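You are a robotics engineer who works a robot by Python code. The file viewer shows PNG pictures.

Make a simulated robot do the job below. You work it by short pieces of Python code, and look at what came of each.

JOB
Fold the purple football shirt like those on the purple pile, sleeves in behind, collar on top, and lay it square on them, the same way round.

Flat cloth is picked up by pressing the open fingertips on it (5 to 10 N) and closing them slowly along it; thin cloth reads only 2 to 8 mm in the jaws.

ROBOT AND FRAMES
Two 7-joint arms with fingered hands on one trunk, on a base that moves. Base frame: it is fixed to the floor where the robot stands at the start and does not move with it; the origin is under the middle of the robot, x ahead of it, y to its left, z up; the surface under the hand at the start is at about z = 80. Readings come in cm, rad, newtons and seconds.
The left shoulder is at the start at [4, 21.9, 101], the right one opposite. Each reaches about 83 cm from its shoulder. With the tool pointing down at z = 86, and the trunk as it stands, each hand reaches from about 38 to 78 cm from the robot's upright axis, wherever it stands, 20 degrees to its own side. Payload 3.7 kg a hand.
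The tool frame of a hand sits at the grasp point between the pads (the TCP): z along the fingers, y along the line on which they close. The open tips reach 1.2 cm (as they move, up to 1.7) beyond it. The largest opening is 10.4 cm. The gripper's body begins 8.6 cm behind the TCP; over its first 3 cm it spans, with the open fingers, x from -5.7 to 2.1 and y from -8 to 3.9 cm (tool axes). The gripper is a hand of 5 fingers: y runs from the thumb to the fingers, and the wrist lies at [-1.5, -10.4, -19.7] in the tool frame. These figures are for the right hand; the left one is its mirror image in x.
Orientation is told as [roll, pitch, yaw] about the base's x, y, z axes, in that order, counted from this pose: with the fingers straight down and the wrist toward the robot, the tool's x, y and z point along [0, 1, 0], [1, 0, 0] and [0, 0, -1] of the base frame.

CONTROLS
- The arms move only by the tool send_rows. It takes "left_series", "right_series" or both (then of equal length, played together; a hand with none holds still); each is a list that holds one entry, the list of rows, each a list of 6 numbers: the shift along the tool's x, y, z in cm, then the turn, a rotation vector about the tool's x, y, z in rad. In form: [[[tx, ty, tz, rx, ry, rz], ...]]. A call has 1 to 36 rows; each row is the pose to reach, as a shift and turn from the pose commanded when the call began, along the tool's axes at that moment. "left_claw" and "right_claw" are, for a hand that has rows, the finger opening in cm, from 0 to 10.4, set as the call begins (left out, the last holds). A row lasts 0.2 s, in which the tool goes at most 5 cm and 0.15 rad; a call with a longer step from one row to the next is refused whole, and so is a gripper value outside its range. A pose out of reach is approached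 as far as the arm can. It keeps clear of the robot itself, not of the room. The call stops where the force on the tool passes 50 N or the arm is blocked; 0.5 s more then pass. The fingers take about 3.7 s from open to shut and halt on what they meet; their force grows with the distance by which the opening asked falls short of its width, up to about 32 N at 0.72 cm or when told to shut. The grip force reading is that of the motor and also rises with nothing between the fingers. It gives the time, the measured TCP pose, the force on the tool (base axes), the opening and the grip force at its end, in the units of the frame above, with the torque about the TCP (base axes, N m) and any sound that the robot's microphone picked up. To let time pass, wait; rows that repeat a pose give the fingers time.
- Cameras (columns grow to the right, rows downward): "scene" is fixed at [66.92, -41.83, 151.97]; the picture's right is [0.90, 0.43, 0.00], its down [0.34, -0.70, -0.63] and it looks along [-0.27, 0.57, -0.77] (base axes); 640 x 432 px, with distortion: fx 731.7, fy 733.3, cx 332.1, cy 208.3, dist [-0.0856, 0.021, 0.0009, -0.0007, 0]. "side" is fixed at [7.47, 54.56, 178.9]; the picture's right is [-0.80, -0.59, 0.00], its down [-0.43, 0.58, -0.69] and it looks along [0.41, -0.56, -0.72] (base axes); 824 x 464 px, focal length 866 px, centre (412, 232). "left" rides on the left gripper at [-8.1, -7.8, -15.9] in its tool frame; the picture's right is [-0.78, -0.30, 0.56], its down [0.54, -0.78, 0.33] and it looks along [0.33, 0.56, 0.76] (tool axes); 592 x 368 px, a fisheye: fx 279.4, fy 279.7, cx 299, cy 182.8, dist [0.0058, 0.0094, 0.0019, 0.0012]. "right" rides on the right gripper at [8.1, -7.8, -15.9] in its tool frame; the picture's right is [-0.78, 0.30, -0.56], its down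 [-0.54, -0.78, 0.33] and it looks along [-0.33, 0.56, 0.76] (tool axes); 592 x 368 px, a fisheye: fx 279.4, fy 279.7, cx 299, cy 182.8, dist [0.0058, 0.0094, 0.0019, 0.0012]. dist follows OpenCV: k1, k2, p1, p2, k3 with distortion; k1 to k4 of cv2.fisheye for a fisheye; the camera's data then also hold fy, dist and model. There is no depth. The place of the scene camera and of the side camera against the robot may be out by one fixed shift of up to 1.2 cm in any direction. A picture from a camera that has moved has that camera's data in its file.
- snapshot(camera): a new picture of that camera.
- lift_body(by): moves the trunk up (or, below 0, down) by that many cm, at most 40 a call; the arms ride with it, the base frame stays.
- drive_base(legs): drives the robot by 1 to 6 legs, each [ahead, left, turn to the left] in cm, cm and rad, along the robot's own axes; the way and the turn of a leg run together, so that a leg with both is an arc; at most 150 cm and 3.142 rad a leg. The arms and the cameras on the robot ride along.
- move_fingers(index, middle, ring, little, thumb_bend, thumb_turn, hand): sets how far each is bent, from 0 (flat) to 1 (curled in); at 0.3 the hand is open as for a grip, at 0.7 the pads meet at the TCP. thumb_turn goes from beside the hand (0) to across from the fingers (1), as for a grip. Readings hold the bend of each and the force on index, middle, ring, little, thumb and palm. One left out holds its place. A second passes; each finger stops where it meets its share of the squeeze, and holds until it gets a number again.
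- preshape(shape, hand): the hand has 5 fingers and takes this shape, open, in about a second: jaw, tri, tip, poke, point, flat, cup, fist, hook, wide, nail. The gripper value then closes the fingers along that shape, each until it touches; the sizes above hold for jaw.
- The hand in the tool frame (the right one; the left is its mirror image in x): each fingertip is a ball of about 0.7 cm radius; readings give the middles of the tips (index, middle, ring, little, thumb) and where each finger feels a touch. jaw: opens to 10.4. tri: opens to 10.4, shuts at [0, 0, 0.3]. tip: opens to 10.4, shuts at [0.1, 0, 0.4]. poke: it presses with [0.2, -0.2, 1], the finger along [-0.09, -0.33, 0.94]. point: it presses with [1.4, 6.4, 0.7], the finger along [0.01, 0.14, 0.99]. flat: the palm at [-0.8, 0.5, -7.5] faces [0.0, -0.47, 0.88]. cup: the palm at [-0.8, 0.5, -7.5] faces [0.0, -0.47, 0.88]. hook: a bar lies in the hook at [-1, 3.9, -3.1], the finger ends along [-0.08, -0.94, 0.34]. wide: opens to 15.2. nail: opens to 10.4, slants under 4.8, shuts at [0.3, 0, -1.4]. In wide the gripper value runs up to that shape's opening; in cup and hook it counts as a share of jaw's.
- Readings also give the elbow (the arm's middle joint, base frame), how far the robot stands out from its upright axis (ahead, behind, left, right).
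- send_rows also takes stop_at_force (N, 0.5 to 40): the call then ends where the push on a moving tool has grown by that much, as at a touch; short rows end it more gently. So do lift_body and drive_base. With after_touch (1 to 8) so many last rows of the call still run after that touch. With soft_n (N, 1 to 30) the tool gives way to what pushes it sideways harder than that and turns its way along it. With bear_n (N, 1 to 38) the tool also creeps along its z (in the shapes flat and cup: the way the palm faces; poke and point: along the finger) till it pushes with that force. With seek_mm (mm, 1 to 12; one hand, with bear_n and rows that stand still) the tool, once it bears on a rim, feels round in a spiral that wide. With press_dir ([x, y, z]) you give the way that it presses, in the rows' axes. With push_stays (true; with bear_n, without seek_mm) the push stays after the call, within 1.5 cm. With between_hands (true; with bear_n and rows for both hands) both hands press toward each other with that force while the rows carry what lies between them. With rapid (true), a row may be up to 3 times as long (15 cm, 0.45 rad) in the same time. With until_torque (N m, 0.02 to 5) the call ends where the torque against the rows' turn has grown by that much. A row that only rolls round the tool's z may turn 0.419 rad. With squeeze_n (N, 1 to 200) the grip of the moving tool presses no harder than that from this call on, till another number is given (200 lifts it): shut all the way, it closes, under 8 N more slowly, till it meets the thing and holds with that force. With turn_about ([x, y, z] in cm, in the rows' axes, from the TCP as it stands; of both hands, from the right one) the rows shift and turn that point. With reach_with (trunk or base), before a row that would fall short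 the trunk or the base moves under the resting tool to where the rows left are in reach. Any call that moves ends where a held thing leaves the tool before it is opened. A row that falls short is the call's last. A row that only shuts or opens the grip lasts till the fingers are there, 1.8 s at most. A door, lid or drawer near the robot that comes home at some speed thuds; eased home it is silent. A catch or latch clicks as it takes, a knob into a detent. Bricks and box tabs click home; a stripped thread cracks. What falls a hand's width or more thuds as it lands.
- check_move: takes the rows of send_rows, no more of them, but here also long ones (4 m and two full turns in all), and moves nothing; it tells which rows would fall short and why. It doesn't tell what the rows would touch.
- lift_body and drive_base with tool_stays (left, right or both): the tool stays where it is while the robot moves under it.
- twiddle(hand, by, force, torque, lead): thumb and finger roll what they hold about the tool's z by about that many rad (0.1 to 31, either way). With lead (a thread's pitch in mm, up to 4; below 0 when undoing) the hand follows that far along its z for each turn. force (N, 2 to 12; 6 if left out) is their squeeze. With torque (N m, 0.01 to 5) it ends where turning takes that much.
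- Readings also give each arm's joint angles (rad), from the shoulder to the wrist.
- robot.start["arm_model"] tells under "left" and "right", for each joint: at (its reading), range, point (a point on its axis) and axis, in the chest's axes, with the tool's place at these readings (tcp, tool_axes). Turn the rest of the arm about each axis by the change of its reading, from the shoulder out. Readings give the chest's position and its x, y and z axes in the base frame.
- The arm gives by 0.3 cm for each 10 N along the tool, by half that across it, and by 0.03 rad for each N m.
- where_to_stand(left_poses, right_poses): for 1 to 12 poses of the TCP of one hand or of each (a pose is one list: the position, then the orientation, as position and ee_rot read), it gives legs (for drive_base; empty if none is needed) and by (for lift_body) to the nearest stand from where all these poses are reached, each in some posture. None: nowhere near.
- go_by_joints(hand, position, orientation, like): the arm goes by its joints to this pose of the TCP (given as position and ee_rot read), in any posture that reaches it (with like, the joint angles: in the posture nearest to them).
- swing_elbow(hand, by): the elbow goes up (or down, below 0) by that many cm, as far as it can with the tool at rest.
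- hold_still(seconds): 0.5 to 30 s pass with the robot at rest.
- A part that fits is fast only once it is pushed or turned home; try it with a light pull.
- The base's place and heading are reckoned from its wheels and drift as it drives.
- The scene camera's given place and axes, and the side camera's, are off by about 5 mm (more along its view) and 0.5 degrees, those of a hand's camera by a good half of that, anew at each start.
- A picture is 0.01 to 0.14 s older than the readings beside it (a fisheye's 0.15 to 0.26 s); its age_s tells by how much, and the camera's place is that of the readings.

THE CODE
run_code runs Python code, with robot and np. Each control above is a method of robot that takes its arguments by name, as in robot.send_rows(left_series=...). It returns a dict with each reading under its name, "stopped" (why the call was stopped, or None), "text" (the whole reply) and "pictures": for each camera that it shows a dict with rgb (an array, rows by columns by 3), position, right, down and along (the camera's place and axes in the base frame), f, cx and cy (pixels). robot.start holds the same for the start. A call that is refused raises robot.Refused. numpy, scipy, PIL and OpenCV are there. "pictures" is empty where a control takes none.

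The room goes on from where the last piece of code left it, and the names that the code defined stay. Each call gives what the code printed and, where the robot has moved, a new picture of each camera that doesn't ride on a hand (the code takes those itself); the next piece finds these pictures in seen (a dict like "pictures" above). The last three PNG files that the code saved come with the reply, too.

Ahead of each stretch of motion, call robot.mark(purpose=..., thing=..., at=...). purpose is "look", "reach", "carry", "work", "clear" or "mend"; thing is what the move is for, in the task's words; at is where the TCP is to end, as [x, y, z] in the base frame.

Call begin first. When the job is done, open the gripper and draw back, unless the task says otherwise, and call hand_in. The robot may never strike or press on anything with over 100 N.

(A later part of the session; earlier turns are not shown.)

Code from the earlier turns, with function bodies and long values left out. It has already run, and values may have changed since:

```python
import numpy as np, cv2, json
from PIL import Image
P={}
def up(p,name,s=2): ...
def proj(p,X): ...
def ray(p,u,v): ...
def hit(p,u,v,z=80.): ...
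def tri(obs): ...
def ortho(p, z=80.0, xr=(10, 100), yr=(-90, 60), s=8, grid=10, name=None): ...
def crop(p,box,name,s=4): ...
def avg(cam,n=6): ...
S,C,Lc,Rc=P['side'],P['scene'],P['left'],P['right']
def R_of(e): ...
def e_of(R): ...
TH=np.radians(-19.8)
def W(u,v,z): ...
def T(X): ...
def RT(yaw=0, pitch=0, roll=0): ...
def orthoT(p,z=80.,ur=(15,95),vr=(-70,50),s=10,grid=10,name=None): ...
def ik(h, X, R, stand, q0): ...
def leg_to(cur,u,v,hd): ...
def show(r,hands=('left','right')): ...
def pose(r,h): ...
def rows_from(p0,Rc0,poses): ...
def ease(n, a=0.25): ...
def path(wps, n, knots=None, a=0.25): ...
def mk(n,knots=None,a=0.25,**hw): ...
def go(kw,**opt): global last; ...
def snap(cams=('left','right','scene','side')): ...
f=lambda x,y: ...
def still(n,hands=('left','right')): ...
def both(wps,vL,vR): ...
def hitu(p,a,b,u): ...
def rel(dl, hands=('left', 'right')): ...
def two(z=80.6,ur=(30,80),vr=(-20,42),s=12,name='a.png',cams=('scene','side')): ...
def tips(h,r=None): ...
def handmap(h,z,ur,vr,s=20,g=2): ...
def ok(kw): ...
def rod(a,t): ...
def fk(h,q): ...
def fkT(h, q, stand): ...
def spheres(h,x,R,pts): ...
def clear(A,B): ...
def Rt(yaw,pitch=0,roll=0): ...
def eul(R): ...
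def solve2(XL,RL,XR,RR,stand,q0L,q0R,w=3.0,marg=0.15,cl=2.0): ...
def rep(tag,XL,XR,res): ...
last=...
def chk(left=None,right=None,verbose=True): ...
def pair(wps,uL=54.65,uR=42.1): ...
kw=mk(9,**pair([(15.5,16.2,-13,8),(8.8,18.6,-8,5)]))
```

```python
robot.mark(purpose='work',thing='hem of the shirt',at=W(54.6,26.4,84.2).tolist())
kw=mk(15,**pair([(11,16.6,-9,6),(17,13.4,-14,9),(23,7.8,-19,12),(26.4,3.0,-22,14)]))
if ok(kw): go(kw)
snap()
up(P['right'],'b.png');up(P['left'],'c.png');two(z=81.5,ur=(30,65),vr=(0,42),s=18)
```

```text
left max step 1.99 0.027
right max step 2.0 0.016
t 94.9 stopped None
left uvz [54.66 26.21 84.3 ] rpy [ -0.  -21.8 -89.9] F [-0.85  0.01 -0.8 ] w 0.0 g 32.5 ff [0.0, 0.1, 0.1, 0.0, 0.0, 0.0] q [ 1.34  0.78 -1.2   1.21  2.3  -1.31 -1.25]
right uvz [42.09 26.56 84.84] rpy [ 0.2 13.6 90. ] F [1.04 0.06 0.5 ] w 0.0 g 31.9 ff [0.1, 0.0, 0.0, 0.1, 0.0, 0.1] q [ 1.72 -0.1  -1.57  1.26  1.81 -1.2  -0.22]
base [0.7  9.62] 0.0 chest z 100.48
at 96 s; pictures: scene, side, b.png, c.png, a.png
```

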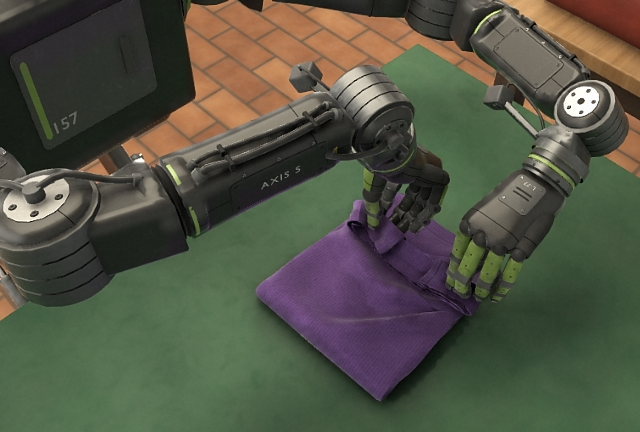

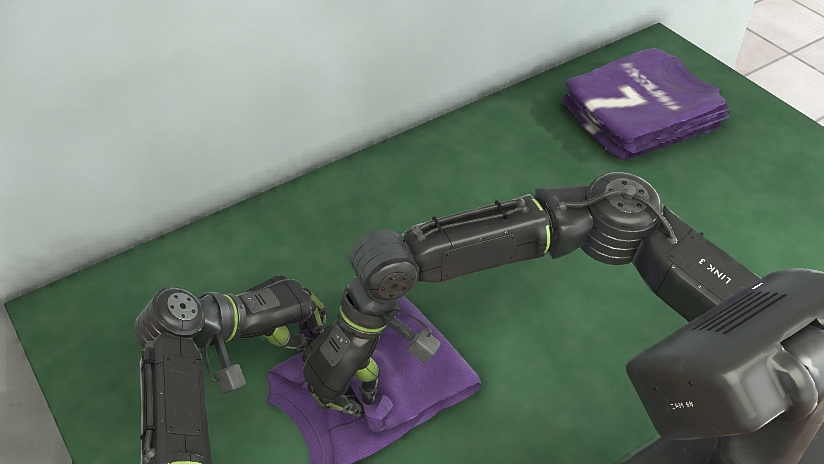

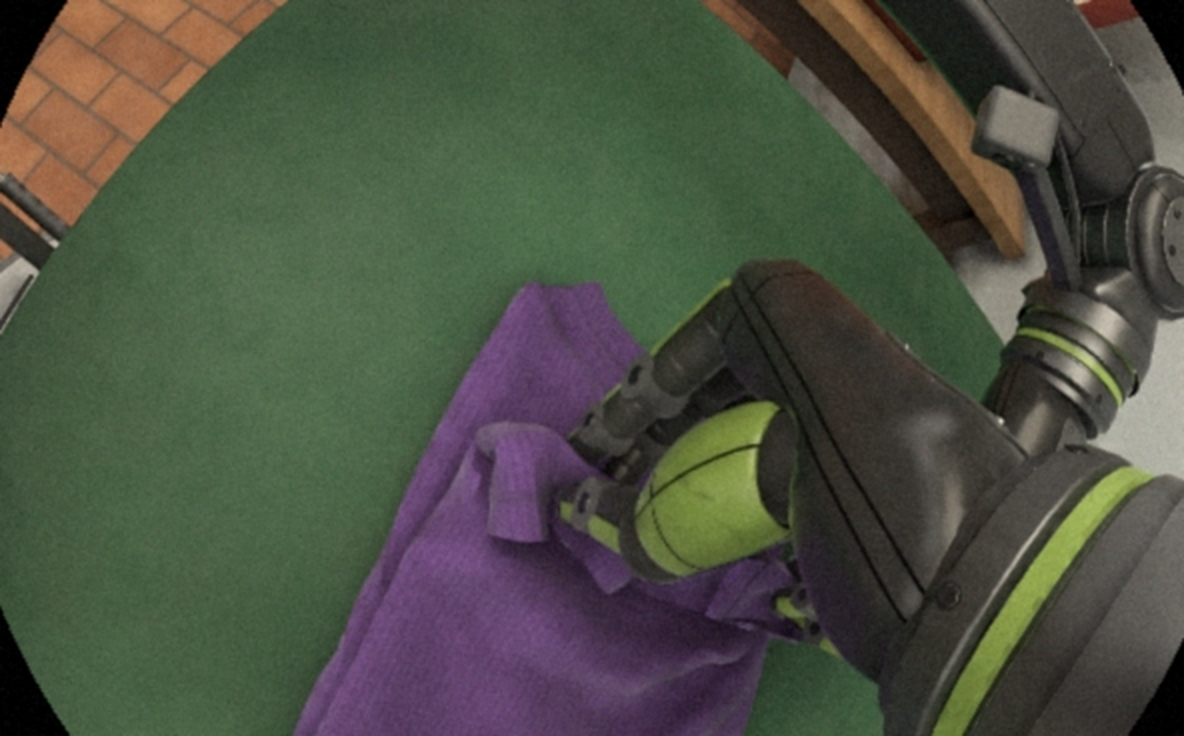

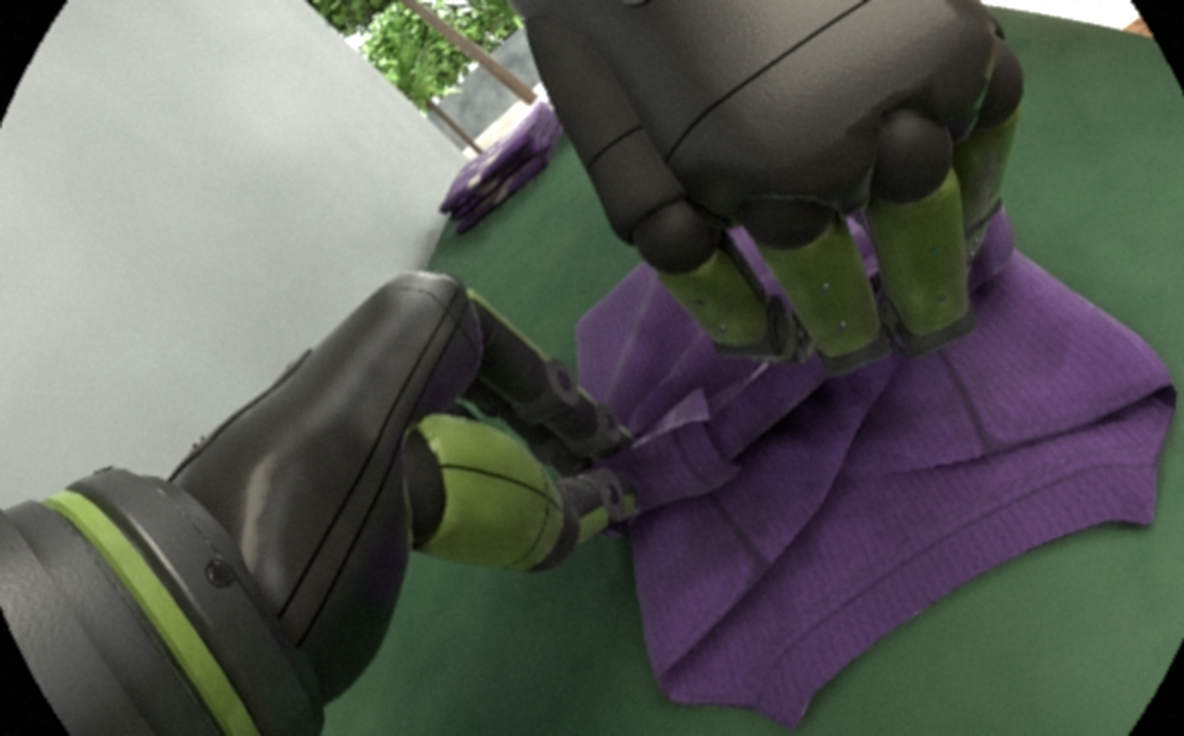

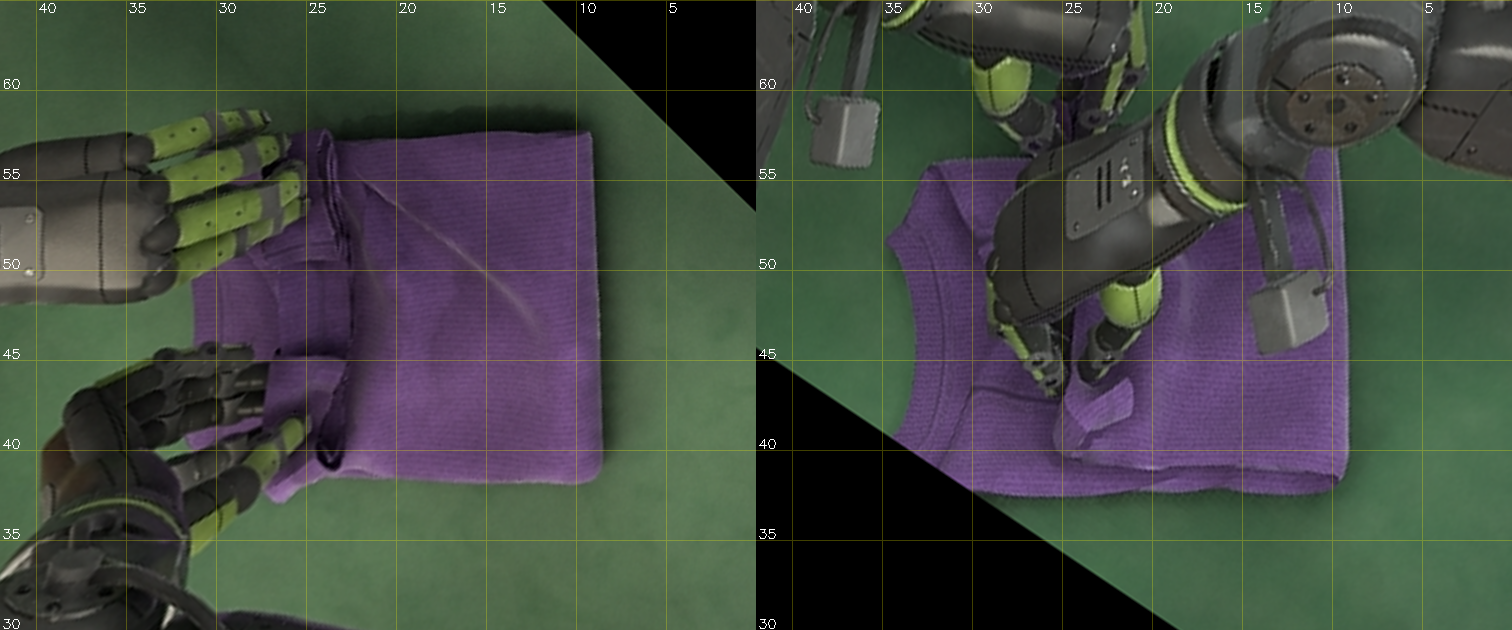

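```python
go(rel([(-0.35,0,-0.1),(-0.75,0,-0.25),(-0.9,0,-0.3)]))
robot.mark(purpose='clear',thing='hem of the shirt',at=W(53.8,31,86).tolist())
go(rel([(0,0,0.05),(0,0,0.1),(0,0,0.2),(0,0,0.3),(0,0,0.35),(0,0,0.4)]),left_claw=4.5,right_claw=4.5)
snap()
print(tips('left'),tips('right'))
up(P['right'],'b.png');up(P['left'],'c.png');crop(P['scene'],(230,140,570,412),'a.png',4)
```

```text
t 97.0 stopped None
left uvz [53.71 26.27 83.99] rpy [  0.1 -21.8 -89.9] F [-0.22  0.03 -0.7 ] w 0.0 g 32.1 ff [0.0, 0.0, 0.0, 0.1, 0.0, 0.1] q [ 1.32  0.81 -1.2   1.26  2.3  -1.29 -1.24]
right uvz [41.24 26.55 84.52] rpy [ 0.1 13.7 90. ] F [ 0.98 -0.07  0.7 ] w 0.0 g 31.9 ff [0.1, 0.0, 0.1, 0.0, 0.1, 0.1] q [ 1.74 -0.1  -1.59  1.31  1.82 -1.18 -0.19]
base [0.7  9.62] 0.0 chest z 100.44
t 99.9 stopped None
left uvz [53.76 26.24 84.38] rpy [  0.1 -21.8 -89.8] F [-0.48  0.15 -0.9 ] w 4.54 g 0.1 ff [0.0, 0.1, 0.0, 0.0, 0.0, 0.0] q [ 1.33  0.81 -1.2   1.26  2.3  -1.29 -1.23]
right uvz [41.22 26.5  84.92] rpy [ 0.2 13.7 90. ] F [0.97 0.24 0.5 ] w 4.51 g 0.1 ff [0.1, 0.0, 0.0, 0.0, 0.0, 0.0] q [ 1.75 -0.09 -1.59  1.3   1.83 -1.18 -0.19]
base [0.7  9.62] 0.0 chest z 100.44
[[53.21 23.38 84.99]
 [54.86 23.3  85.12]
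 [56.49 23.55 85.53]
 [58.09 23.76 86.69]
 [53.7  28.95 82.96]] [[40.59 29.25 83.89]
 [42.3  29.35 83.8 ]
 [44.01 29.43 84.2 ]
 [45.45 29.9  85.3 ]
 [41.2  23.42 85.35]]
at 100 s; pictures: scene, side, b.png, c.png, a.png
```

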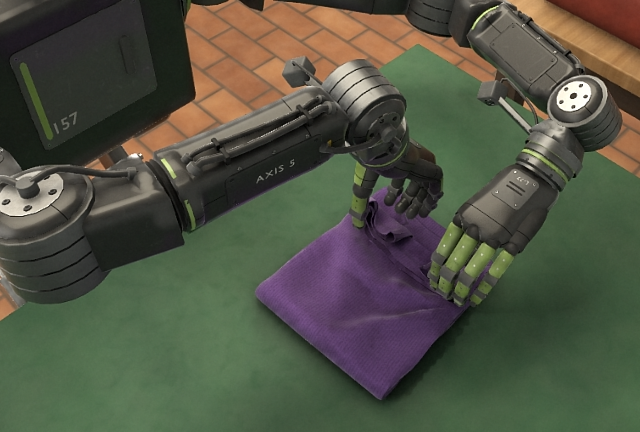

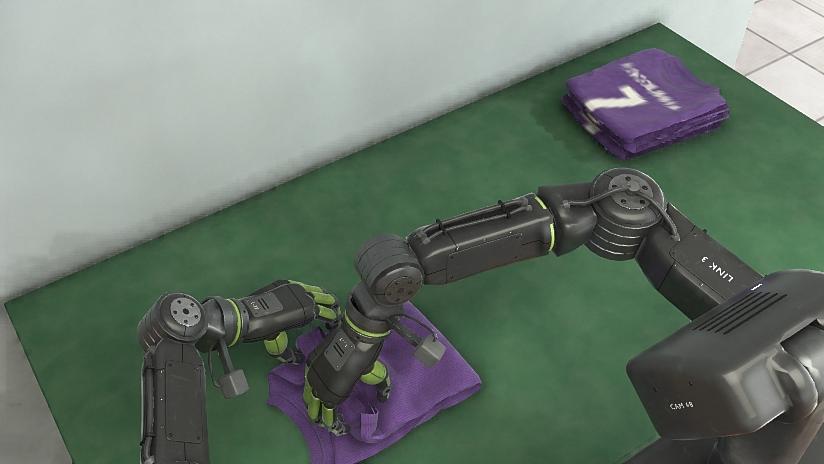

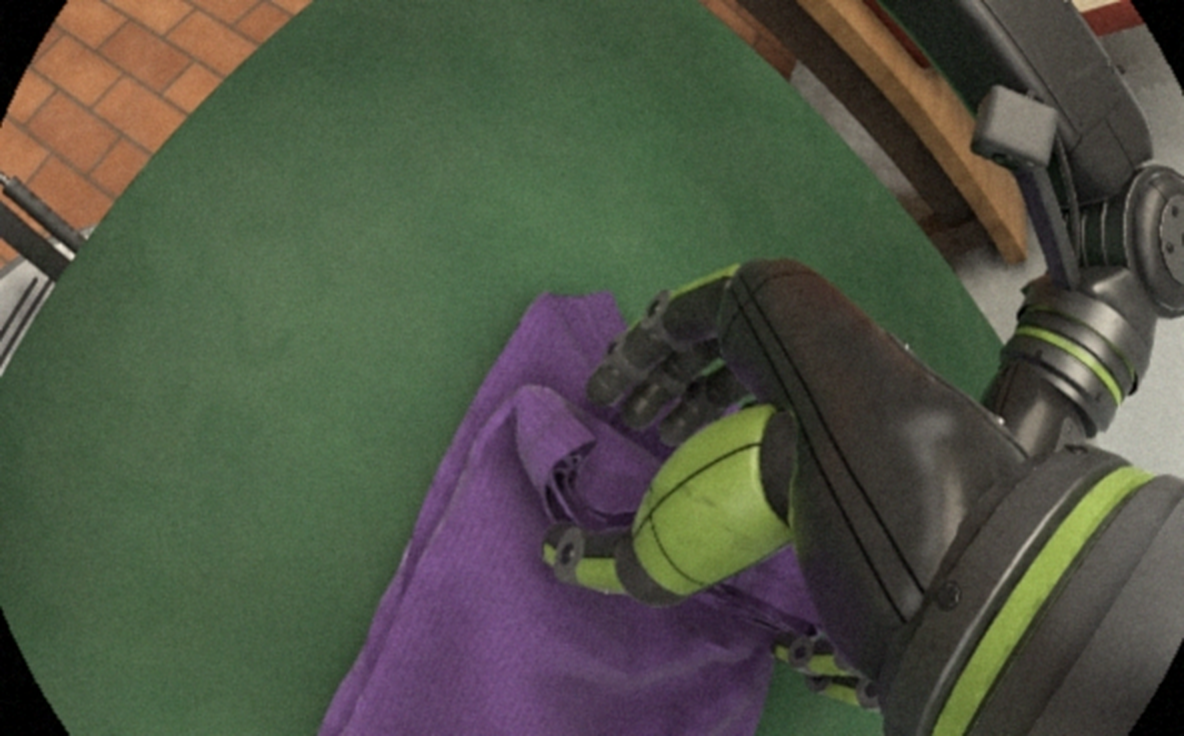

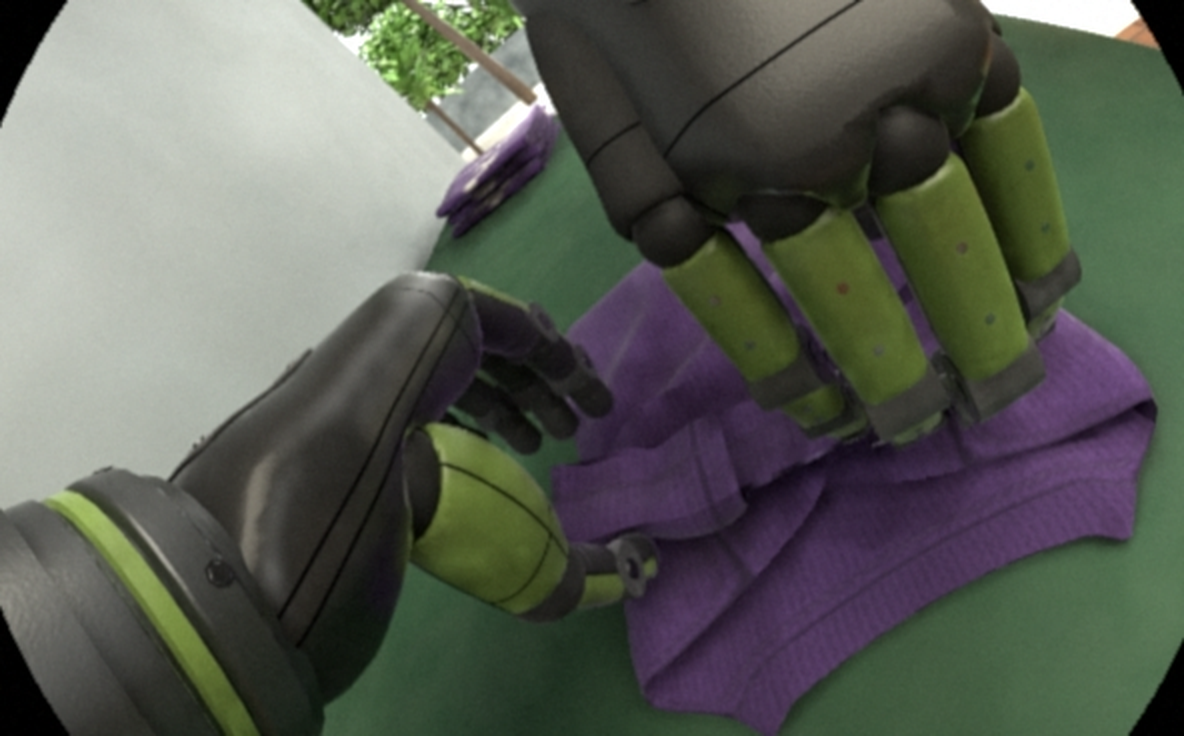

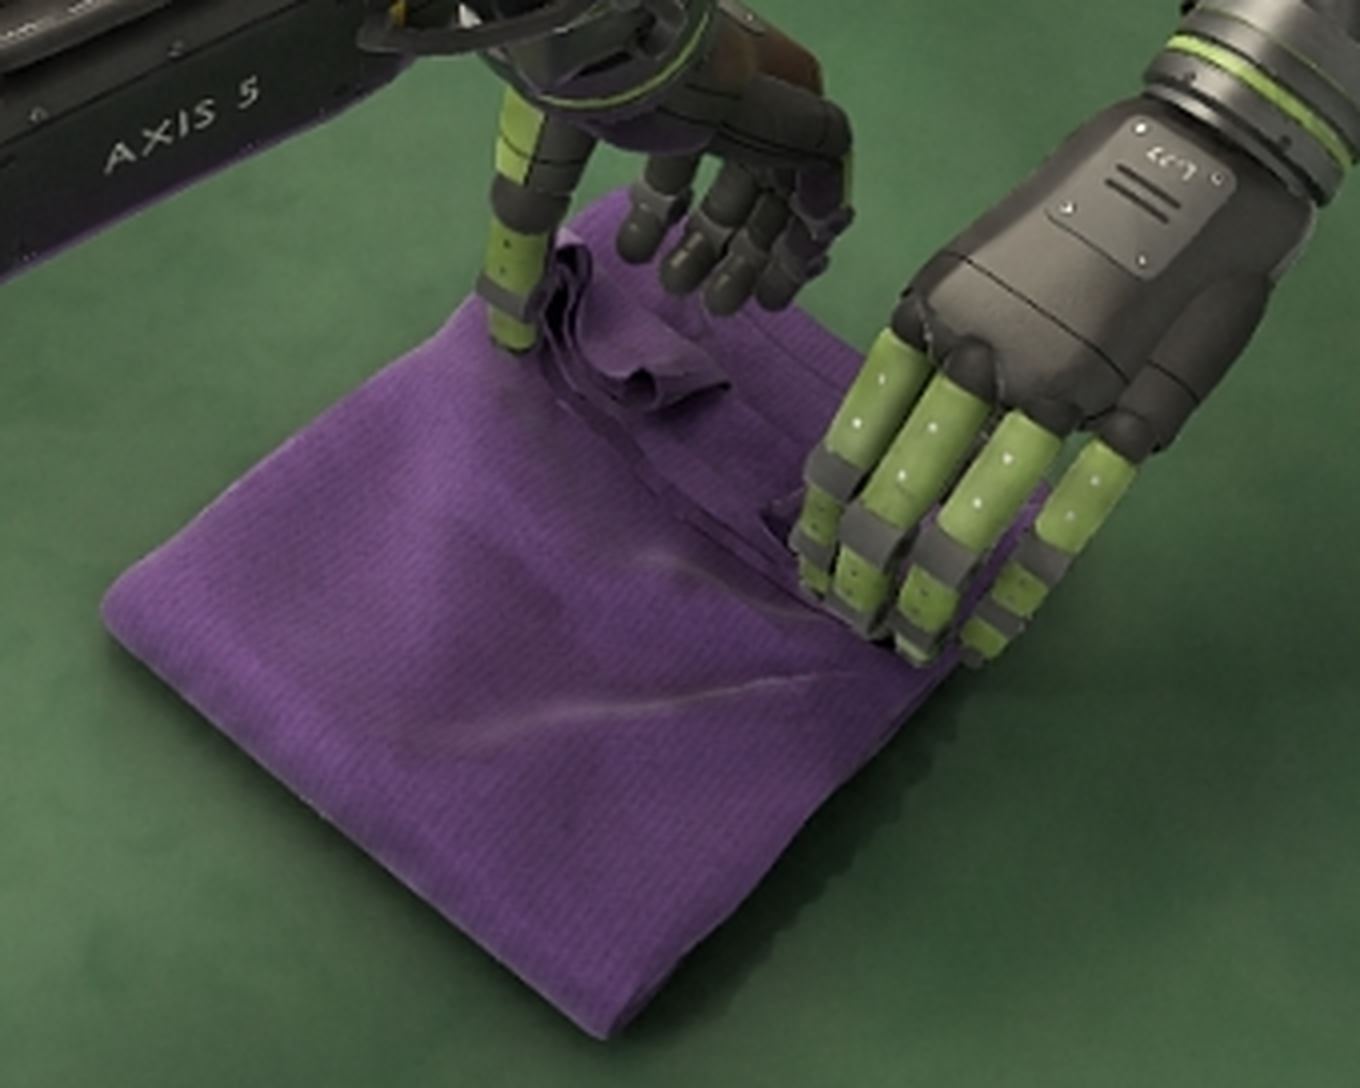

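```python
robot.mark(purpose='work',thing='curled hem of the shirt',at=W(53.8,33.5,83.6).tolist())
kw=mk(22,knots=[0,0.2,0.33,0.55,0.8,1],a=0.1,
 left=[(W(53.5,25.2,85.2),RT(-90,-3)),(W(53.3,24.4,84.2),RT(-90,8)),(W(53.3,28.6,84.0),RT(-90,9)),(W(53.3,33.6,83.8),RT(-90,9)),(W(53.3,33.8,89),RT(-90,6))],
 right=[(W(41.2,25.0,85.5),RT(90,0)),(W(41.2,24.2,84.6),RT(90,-8)),(W(41.2,28.5,84.4),RT(90,-9)),(W(41.2,33.5,84.1),RT(90,-9)),(W(41.2,33.7,89.4),RT(90,-6))])
if ok(kw): go(kw)
snap()
up(P['right'],'b.png');up(P['left'],'c.png');crop(P['scene'],(230,140,570,412),'a.png',4)
def camat(h,pos,R):
    s=1 if h=='right' else -1
    p=dict(P[h]); p['position']=pos+R@np.array([8.1*s,-7.8,-15.9])
    p0,Rc0=pose(last,h)
    for k in ('right','down','along'): p[k]=R@Rc0.T@np.array(P[h][k])
    return p
c1=camat('right',W(42.12,8.88,100.12),RT(89.9,5.1))
for z in (15,25,35): print(z,[T(hit(c1,x/2,y/2,z))[:2]-[0.7,9.6] for x,y in [(205,245),(100,245),(35,285),(0,365),(5,450),(45,500)]])
```

```text
left max step 1.61 0.091
right max step 1.64 0.066
t 104.9 stopped None
left uvz [53.33 33.87 89.05] rpy [ -0.1   5.8 -90.1] F [0.19 0.07 0.3 ] w 4.54 g 0.1 ff [0.0, 0.0, 0.1, 0.1, 0.0, 0.0] q [ 1.64  0.8  -1.36  1.25  2.01 -1.57 -1.05]
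right uvz [41.18 33.79 89.43] rpy [-0.3 -5.8 90. ] F [-0.09 -0.03 -0.1 ] w 4.54 g 0.1 ff [0.1, 0.1, 0.0, 0.0, 0.1, 0.0] q [ 1.7  -0.11 -1.49  1.29  1.81 -0.94 -0.21]
base [0.7  9.62] 0.0 chest z 100.48
15 [array([-6.9 , 27.37]), array([-24.51,  15.16]), array([-30.3 ,   1.73]), array([-26.34, -13.33]), array([-16.37, -24.2 ]), array([ -5.11, -26.63])]
25 [array([-2.94, 23.99]), array([-18.82,  12.98]), array([-24.04,   0.86]), array([-20.47, -12.71]), array([-11.48, -22.52]), array([ -1.33, -24.7 ])]
35 [array([ 1.01, 20.6 ]), array([-13.13,  10.79]), array([-17.78,  -0.  ]), array([-14.6, -12.1]), array([ -6.59, -20.83]), array([  2.45, -22.78])]
at 105 s; pictures: scene, side, b.png, c.png, a.png
```

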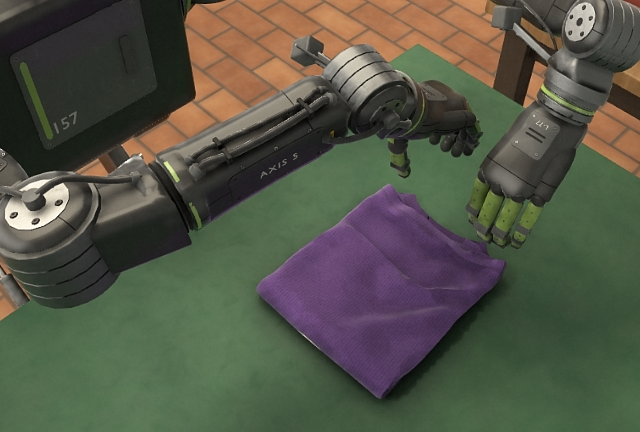

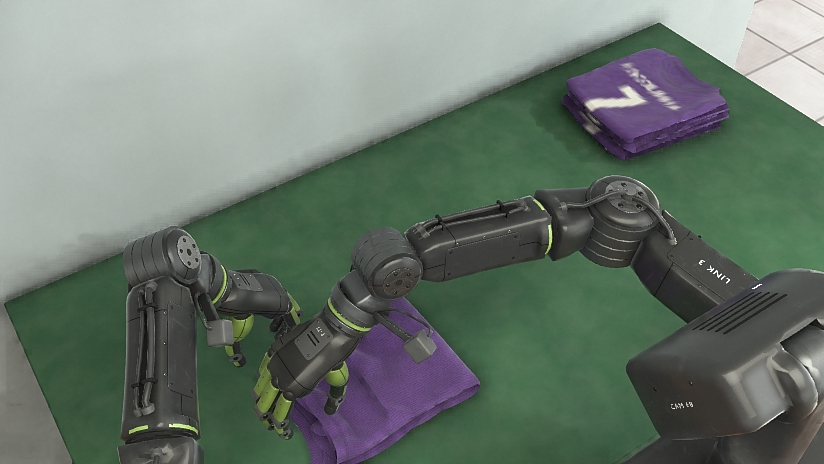

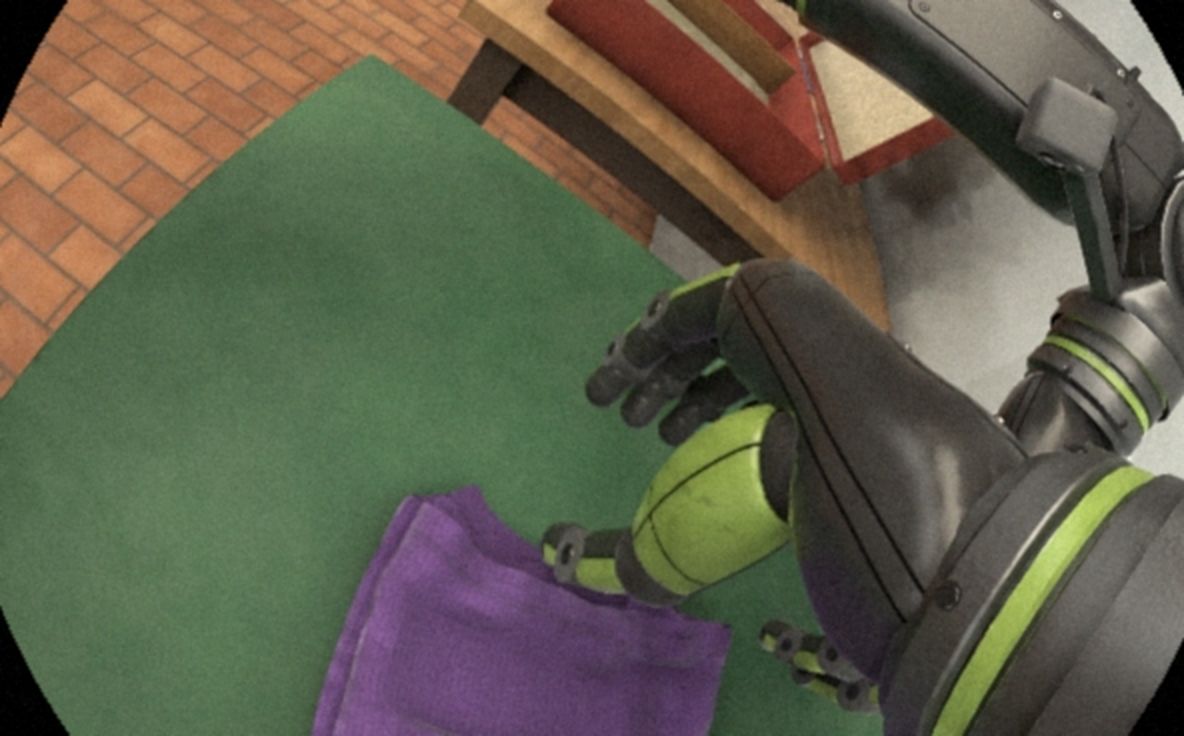

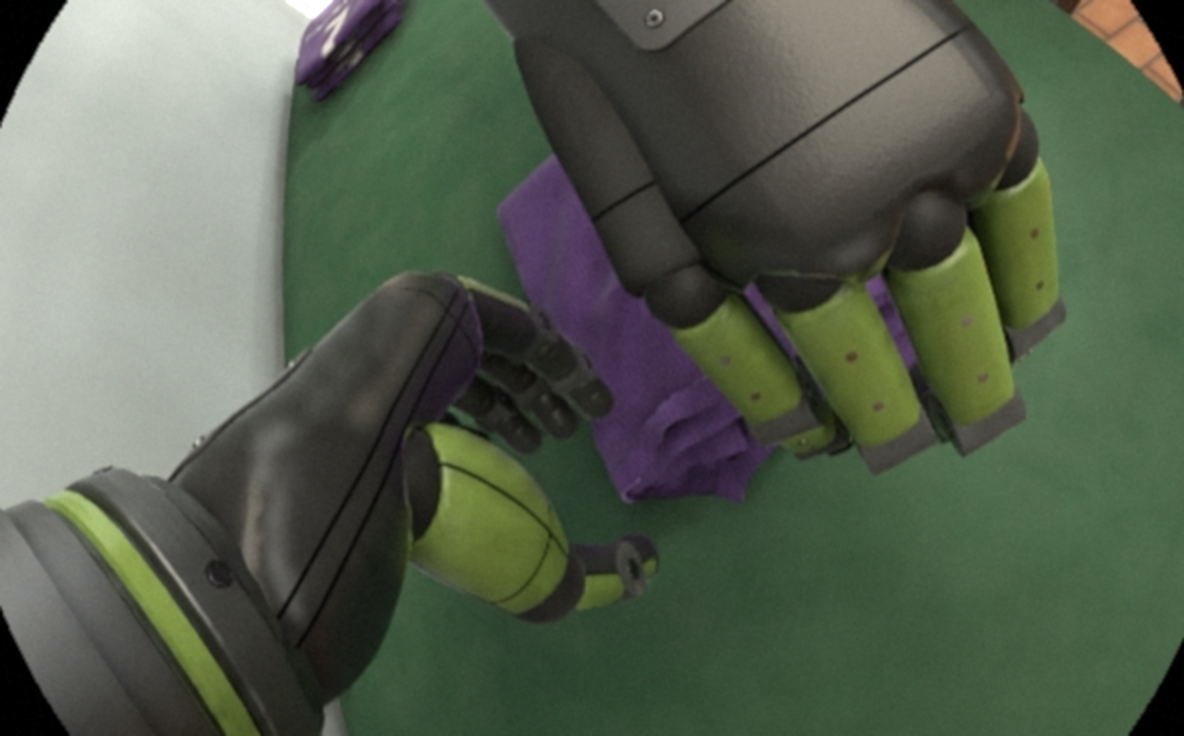

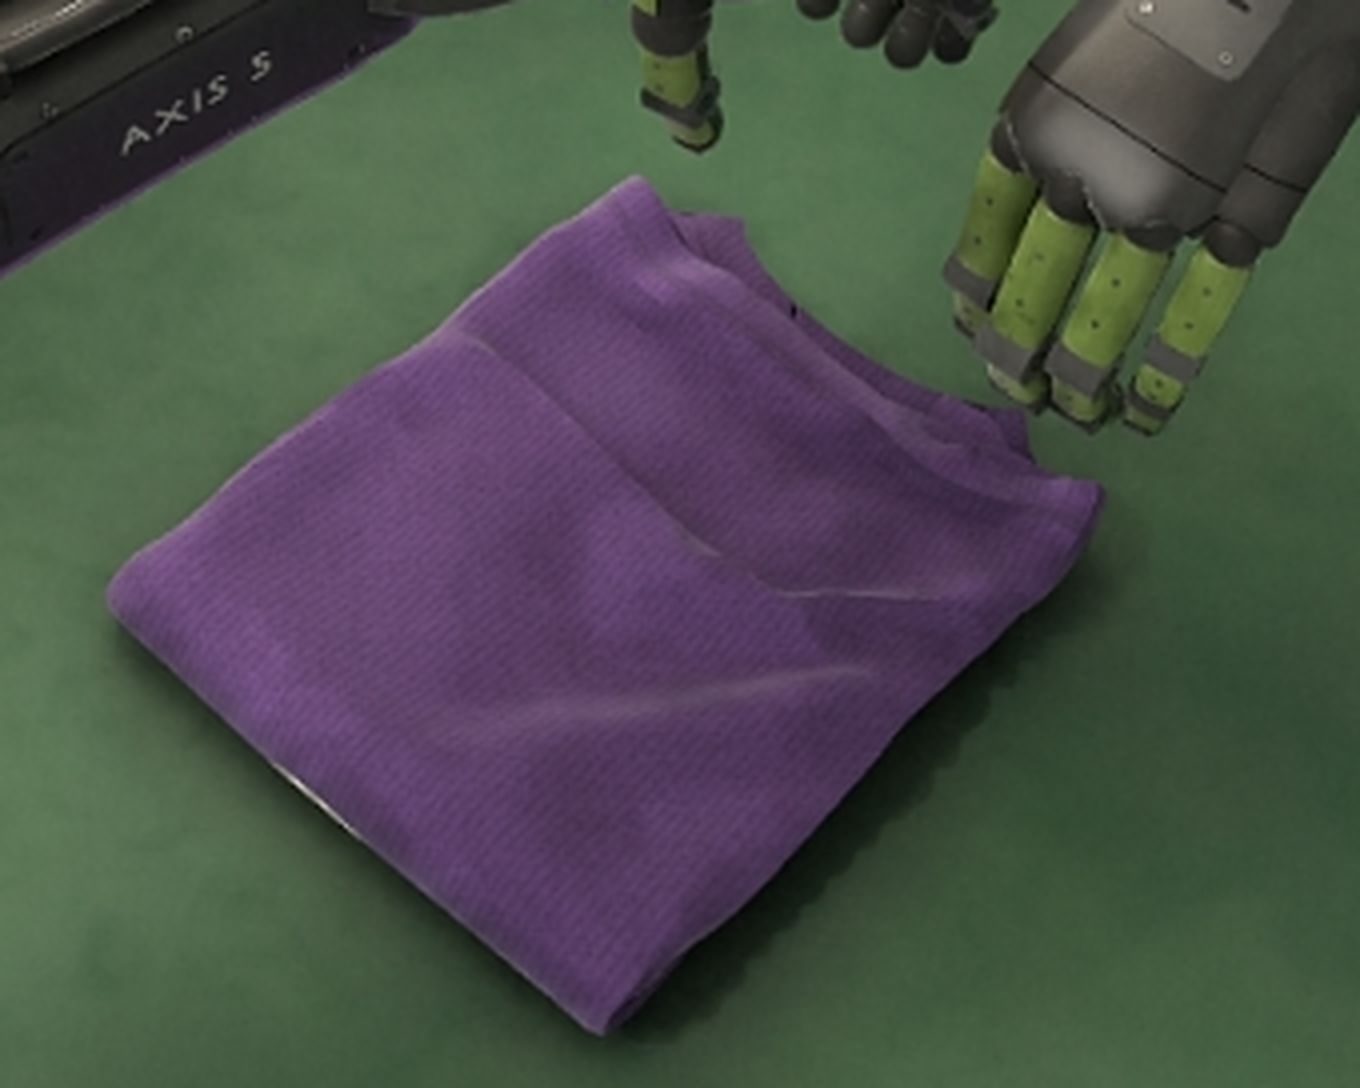

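```python
for z in (78,60,40,20,0): print(z,proj(S,W(23,-70,z)),proj(S,W(23,-60,z)),proj(S,W(23,52,z)),proj(C,W(23,52,z)))
qL=np.array(last['left_joint angles']);qR=np.array(last['right_joint angles'])
qL0=np.array([1.8,0.3,-1.3,0.7,2.0,-1.2,-0.9]); qR0=np.array([1.8,0.1,-1.5,0.9,2.2,-1.2,-0.9])
for stand in [(7,-40,-10,106),(7,-40,-20,106),(7,-40,-30,106),(7,-35,-20,106),(7,-40,-20,112)]:
    print('---',stand)
    for v,z,c in [(-63,110,69.2),(-40,88.5,70.7)]:
        XL=np.array([c+5.7,v,z]);XR=np.array([c-5.7,v,z])
        rep((v,z),XL,XR,solve2(XL,Rt(-95,-10),XR,Rt(85),stand,qL0,qR0,marg=0.15))
two(z=81.8,ur=(30,65),vr=(0,42),s=18)
```

```text
78 [929.51 232.21] [891.38 257.57] [248.55 685.17] [404.26  75.54]
60 [885.79 302.87] [849.84 327.86] [268.48 731.94] [396.47 156.  ]
40 [845.13 368.58] [811.38 392.92] [285.61 772.13] [389.47 227.16]
20 [810.9  423.91] [779.13 447.48] [299.09 803.74] [383.78 284.29]
0 [781.69 471.13] [751.71 493.89] [309.97 829.27] [379.07 331.02]
--- (7, -40, -10, 106)
(-63, 110) | L err 0.0 rpy [ 15. -35. -79.] | R err 0.0 rpy [-8. -5. 87.] | clr 1.8 qL [ 1.7 -0.1 -1.2  0.5  2.  -0.8 -0.9] qR [ 1.9  0.3 -1.4  0.5  2.3 -1.7 -1.3]
(-40, 88.5) | L err 0.0 rpy [  9. -11. -89.] | R err 0.0 rpy [-0. -0. 85.] | clr 2.3 qL [ 1.5  0.3 -1.3  0.5  2.  -1.2 -1.4] qR [ 1.6 -0.1 -1.6  0.6  2.2 -1.3 -1.1]
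--- (7, -40, -20, 106)
(-63, 110) | L err 0.0 rpy [ 16. -22. -86.] | R err 0.0 rpy [-14.  -2.  78.] | clr 2.2 qL [ 1.8  0.1 -1.3  0.5  2.  -1.  -0.9] qR [ 1.9  0.1 -1.5  0.5  2.2 -1.5 -1.3]
(-40, 88.5) | L err 0.0 rpy [  2. -10. -94.] | R err 0.0 rpy [-8. -4. 81.] | clr 4.4 qL [ 1.5  0.5 -1.3  0.5  2.1 -1.4 -1.4] qR [ 1.6 -0.3 -1.6  0.6  2.2 -1.1 -1.1]
--- (7, -40, -30, 106)
(-63, 110) | L err 0.0 rpy [  9. -17. -89.] | R err 0.0 rpy [-22.  -4.  74.] | clr 3.0 qL [ 1.8  0.3 -1.3  0.5  2.  -1.2 -0.9] qR [ 1.9 -0.1 -1.5  0.5  2.2 -1.4 -1.3]
(-40, 88.5) | L err 0.0 rpy [ -0. -10. -95.] | R err 0.0 rpy [-19. -15.  76.] | clr 6.1 qL [ 1.5  0.8 -1.3  0.8  2.2 -1.4 -1.2] qR [ 1.5 -0.3 -1.6  0.8  2.1 -0.7 -1.1]
--- (7, -35, -20, 106)
(-63, 110) | L err 0.0 rpy [ 18. -28. -84.] | R err 0.0 rpy [-17.  -2.  77.] | clr 2.0 qL [ 1.8  0.  -1.3  0.5  1.9 -0.8 -0.9] qR [ 1.9  0.2 -1.4  0.5  2.2 -1.5 -1.4]
(-40, 88.5) | L err 0.0 rpy [  3. -10. -93.] | R err 0.0 rpy [-5. -1. 82.] | clr 3.8 qL [ 1.5  0.4 -1.3  0.5  2.1 -1.3 -1.3] qR [ 1.6 -0.2 -1.6  0.5  2.2 -1.2 -1.2]
--- (7, -40, -20, 112)
(-63, 110) | L err 0.0 rpy [ 13. -19. -87.] | R err 0.0 rpy [-10.  -1.  80.] | clr 2.2 qL [ 1.7  0.1 -1.3  0.5  2.  -1.  -1. ] qR [ 1.8  0.1 -1.5  0.5  2.2 -1.5 -1.3]
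(-40, 88.5) | L err 0.0 rpy [  2. -10. -94.] | R err 0.0 rpy [-8. -4. 81.] | clr 4.2 qL [ 1.4  0.5 -1.3  0.5  2.1 -1.3 -1.4] qR [ 1.5 -0.3 -1.6  0.6  2.1 -1.  -1.2]
at 105 s; pictures: a.png
```

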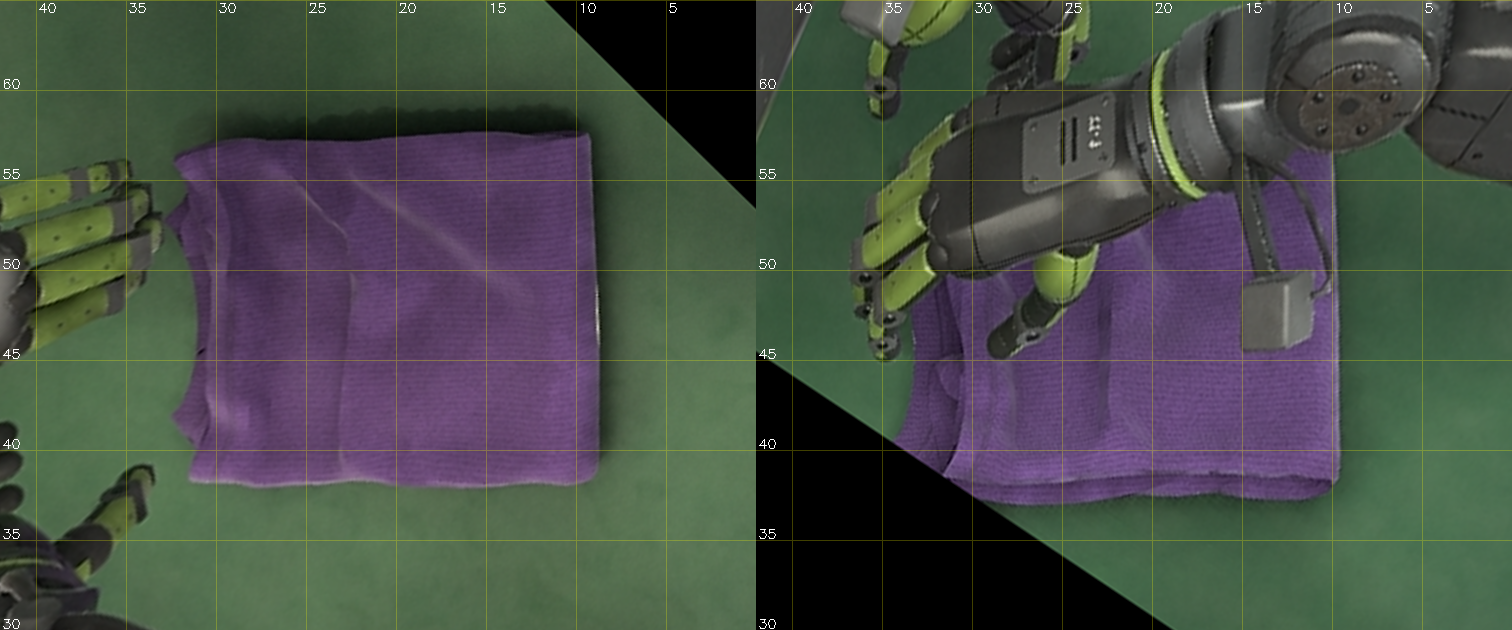

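```python
def as_if(poses,stand):
    # express world poses for a future stand (u,v,heading,chest z) as poses for the present stand
    b=last['robot x, y, heading']; c0=np.array([b[0],b[1],last['chest position'][2]]); Rb0=rod([0,0,1],b[2])
    c1=W(stand[0],stand[1],stand[3]); Rb1=rod([0,0,1],TH+np.radians(stand[2]))
    M=Rb0@Rb1.T
    return [(c0+M@(p-c1),M@R) for p,R in poses]
def lay_poses(d=5.7):
    L=[];R=[]
    for (v,z,c),el,er in zip([(-63,112,69.2),(-61,108,69.3),(-51,98,70.0),(-41,88.3,70.7),(-34,88.3,71),(-34,95,71)],
        [(18,-28,-86),(18,-28,-86),(14,-22,-90),(8,-18,-93),(8,0,-93),(12,0,-90)],[(-16,-3,80),(-16,-3,80),(-14,-2,81),(-12,-2,81),(-16,-10,78),(-18,-10,78)]):
        L.append((W(c+d,v,z),RT(el[2],el[1],el[0])));R.append((W(c-d,v,z),RT(er[2],er[1],er[0])))
    return L,R
Lg=[(W(53.4,12.6,86),RT(-90)),(W(53.4,12.6,81.3),RT(-90)),(W(55,20,95),RT(-90)),(W(57,20,104),RT(-90,-15,5))]
Rg=[(W(42.0,12.6,86),RT(90)),(W(42.0,12.6,81.7),RT(90)),(W(43.6,20,95),RT(90)),(W(45.6,20,104),RT(90,0,-5))]
for stand in [(6,-37,-18,108.5),(6,-40,-15,108.5),(7,-37,-18,108.5)]:
    L,R=lay_poses(); print(stand); chk(Lg+as_if(L,stand),Rg+as_if(R,stand))
```

```text
(6, -37, -18, 108.5)
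every row is in reach
(6, -40, -15, 108.5)
every row is in reach
(7, -37, -18, 108.5)
every row is in reach
at 105 s; pictures: scene, side
```

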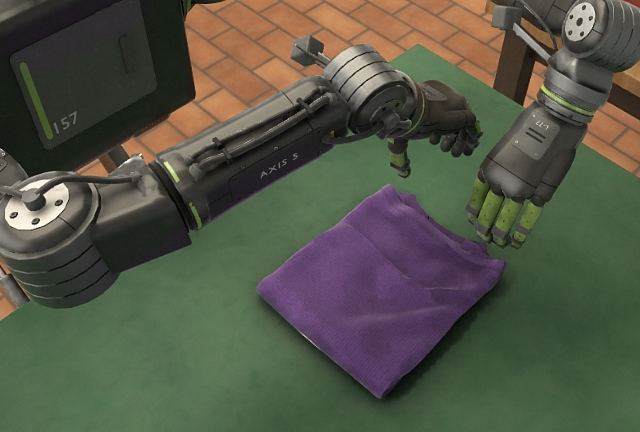

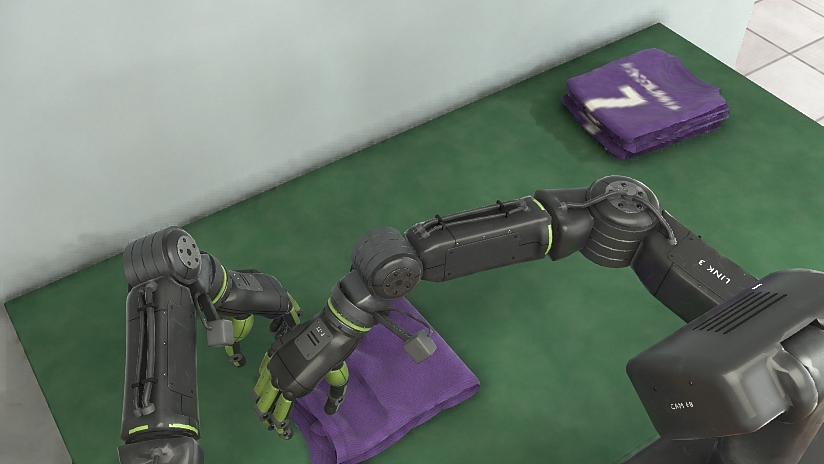

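```python
robot.mark(purpose='reach',thing='folded end of the shirt',at=W(53.5,12.6,81.4).tolist())
kw=mk(10,knots=[0,0.55,1],left=[(W(53.5,20,89),RT(-90,2)),(W(53.6,12.6,85.8),RT(-90))],right=[(W(41.6,20,89.4),RT(90,-2)),(W(41.8,12.6,86.2),RT(90))])
if ok(kw): go(kw,left_claw=3.8,right_claw=3.8)
snap()
Image.fromarray(np.hstack([handmap('left',81.3,(34,64),(2,32),24),handmap('right',81.3,(34,64),(2,32),24)])).save('a.png')
print(tips('left'),tips('right'))
up(P['right'],'b.png');up(P['left'],'c.png')
```

```text
left max step 3.31 0.016
right max step 3.29 0.016
t 108.0 stopped None
left uvz [53.53 12.59 85.7 ] rpy [  0.2   0.  -90.1] F [0.12 0.26 0.1 ] w 3.65 g 0.1 ff [0.0, 0.0, 0.0, 0.0, 0.0, 0.1] q [ 1.58  0.46 -1.41  1.3   1.96 -1.25 -0.76]
right uvz [41.87 12.54 86.11] rpy [-0.1 -0.3 90.2] F [ 0.26 -0.12  0.2 ] w 3.63 g 0.1 ff [0.1, 0.1, 0.0, 0.1, 0.0, 0.0] q [ 1.66  0.48 -1.5   1.78  1.85 -1.04 -0.32]
base [0.69 9.61] 0.0 chest z 100.29
[[52.88 10.01 85.35]
 [54.65 10.01 85.28]
 [56.23 10.03 85.67]
 [57.81  9.8  86.87]
 [53.58 15.23 85.45]] [[41.27 15.12 85.68]
 [43.01 15.16 85.71]
 [44.7  15.22 86.18]
 [46.02 15.4  87.37]
 [41.89  9.98 85.78]]
at 108 s; pictures: scene, side, a.png, b.png, c.png
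```

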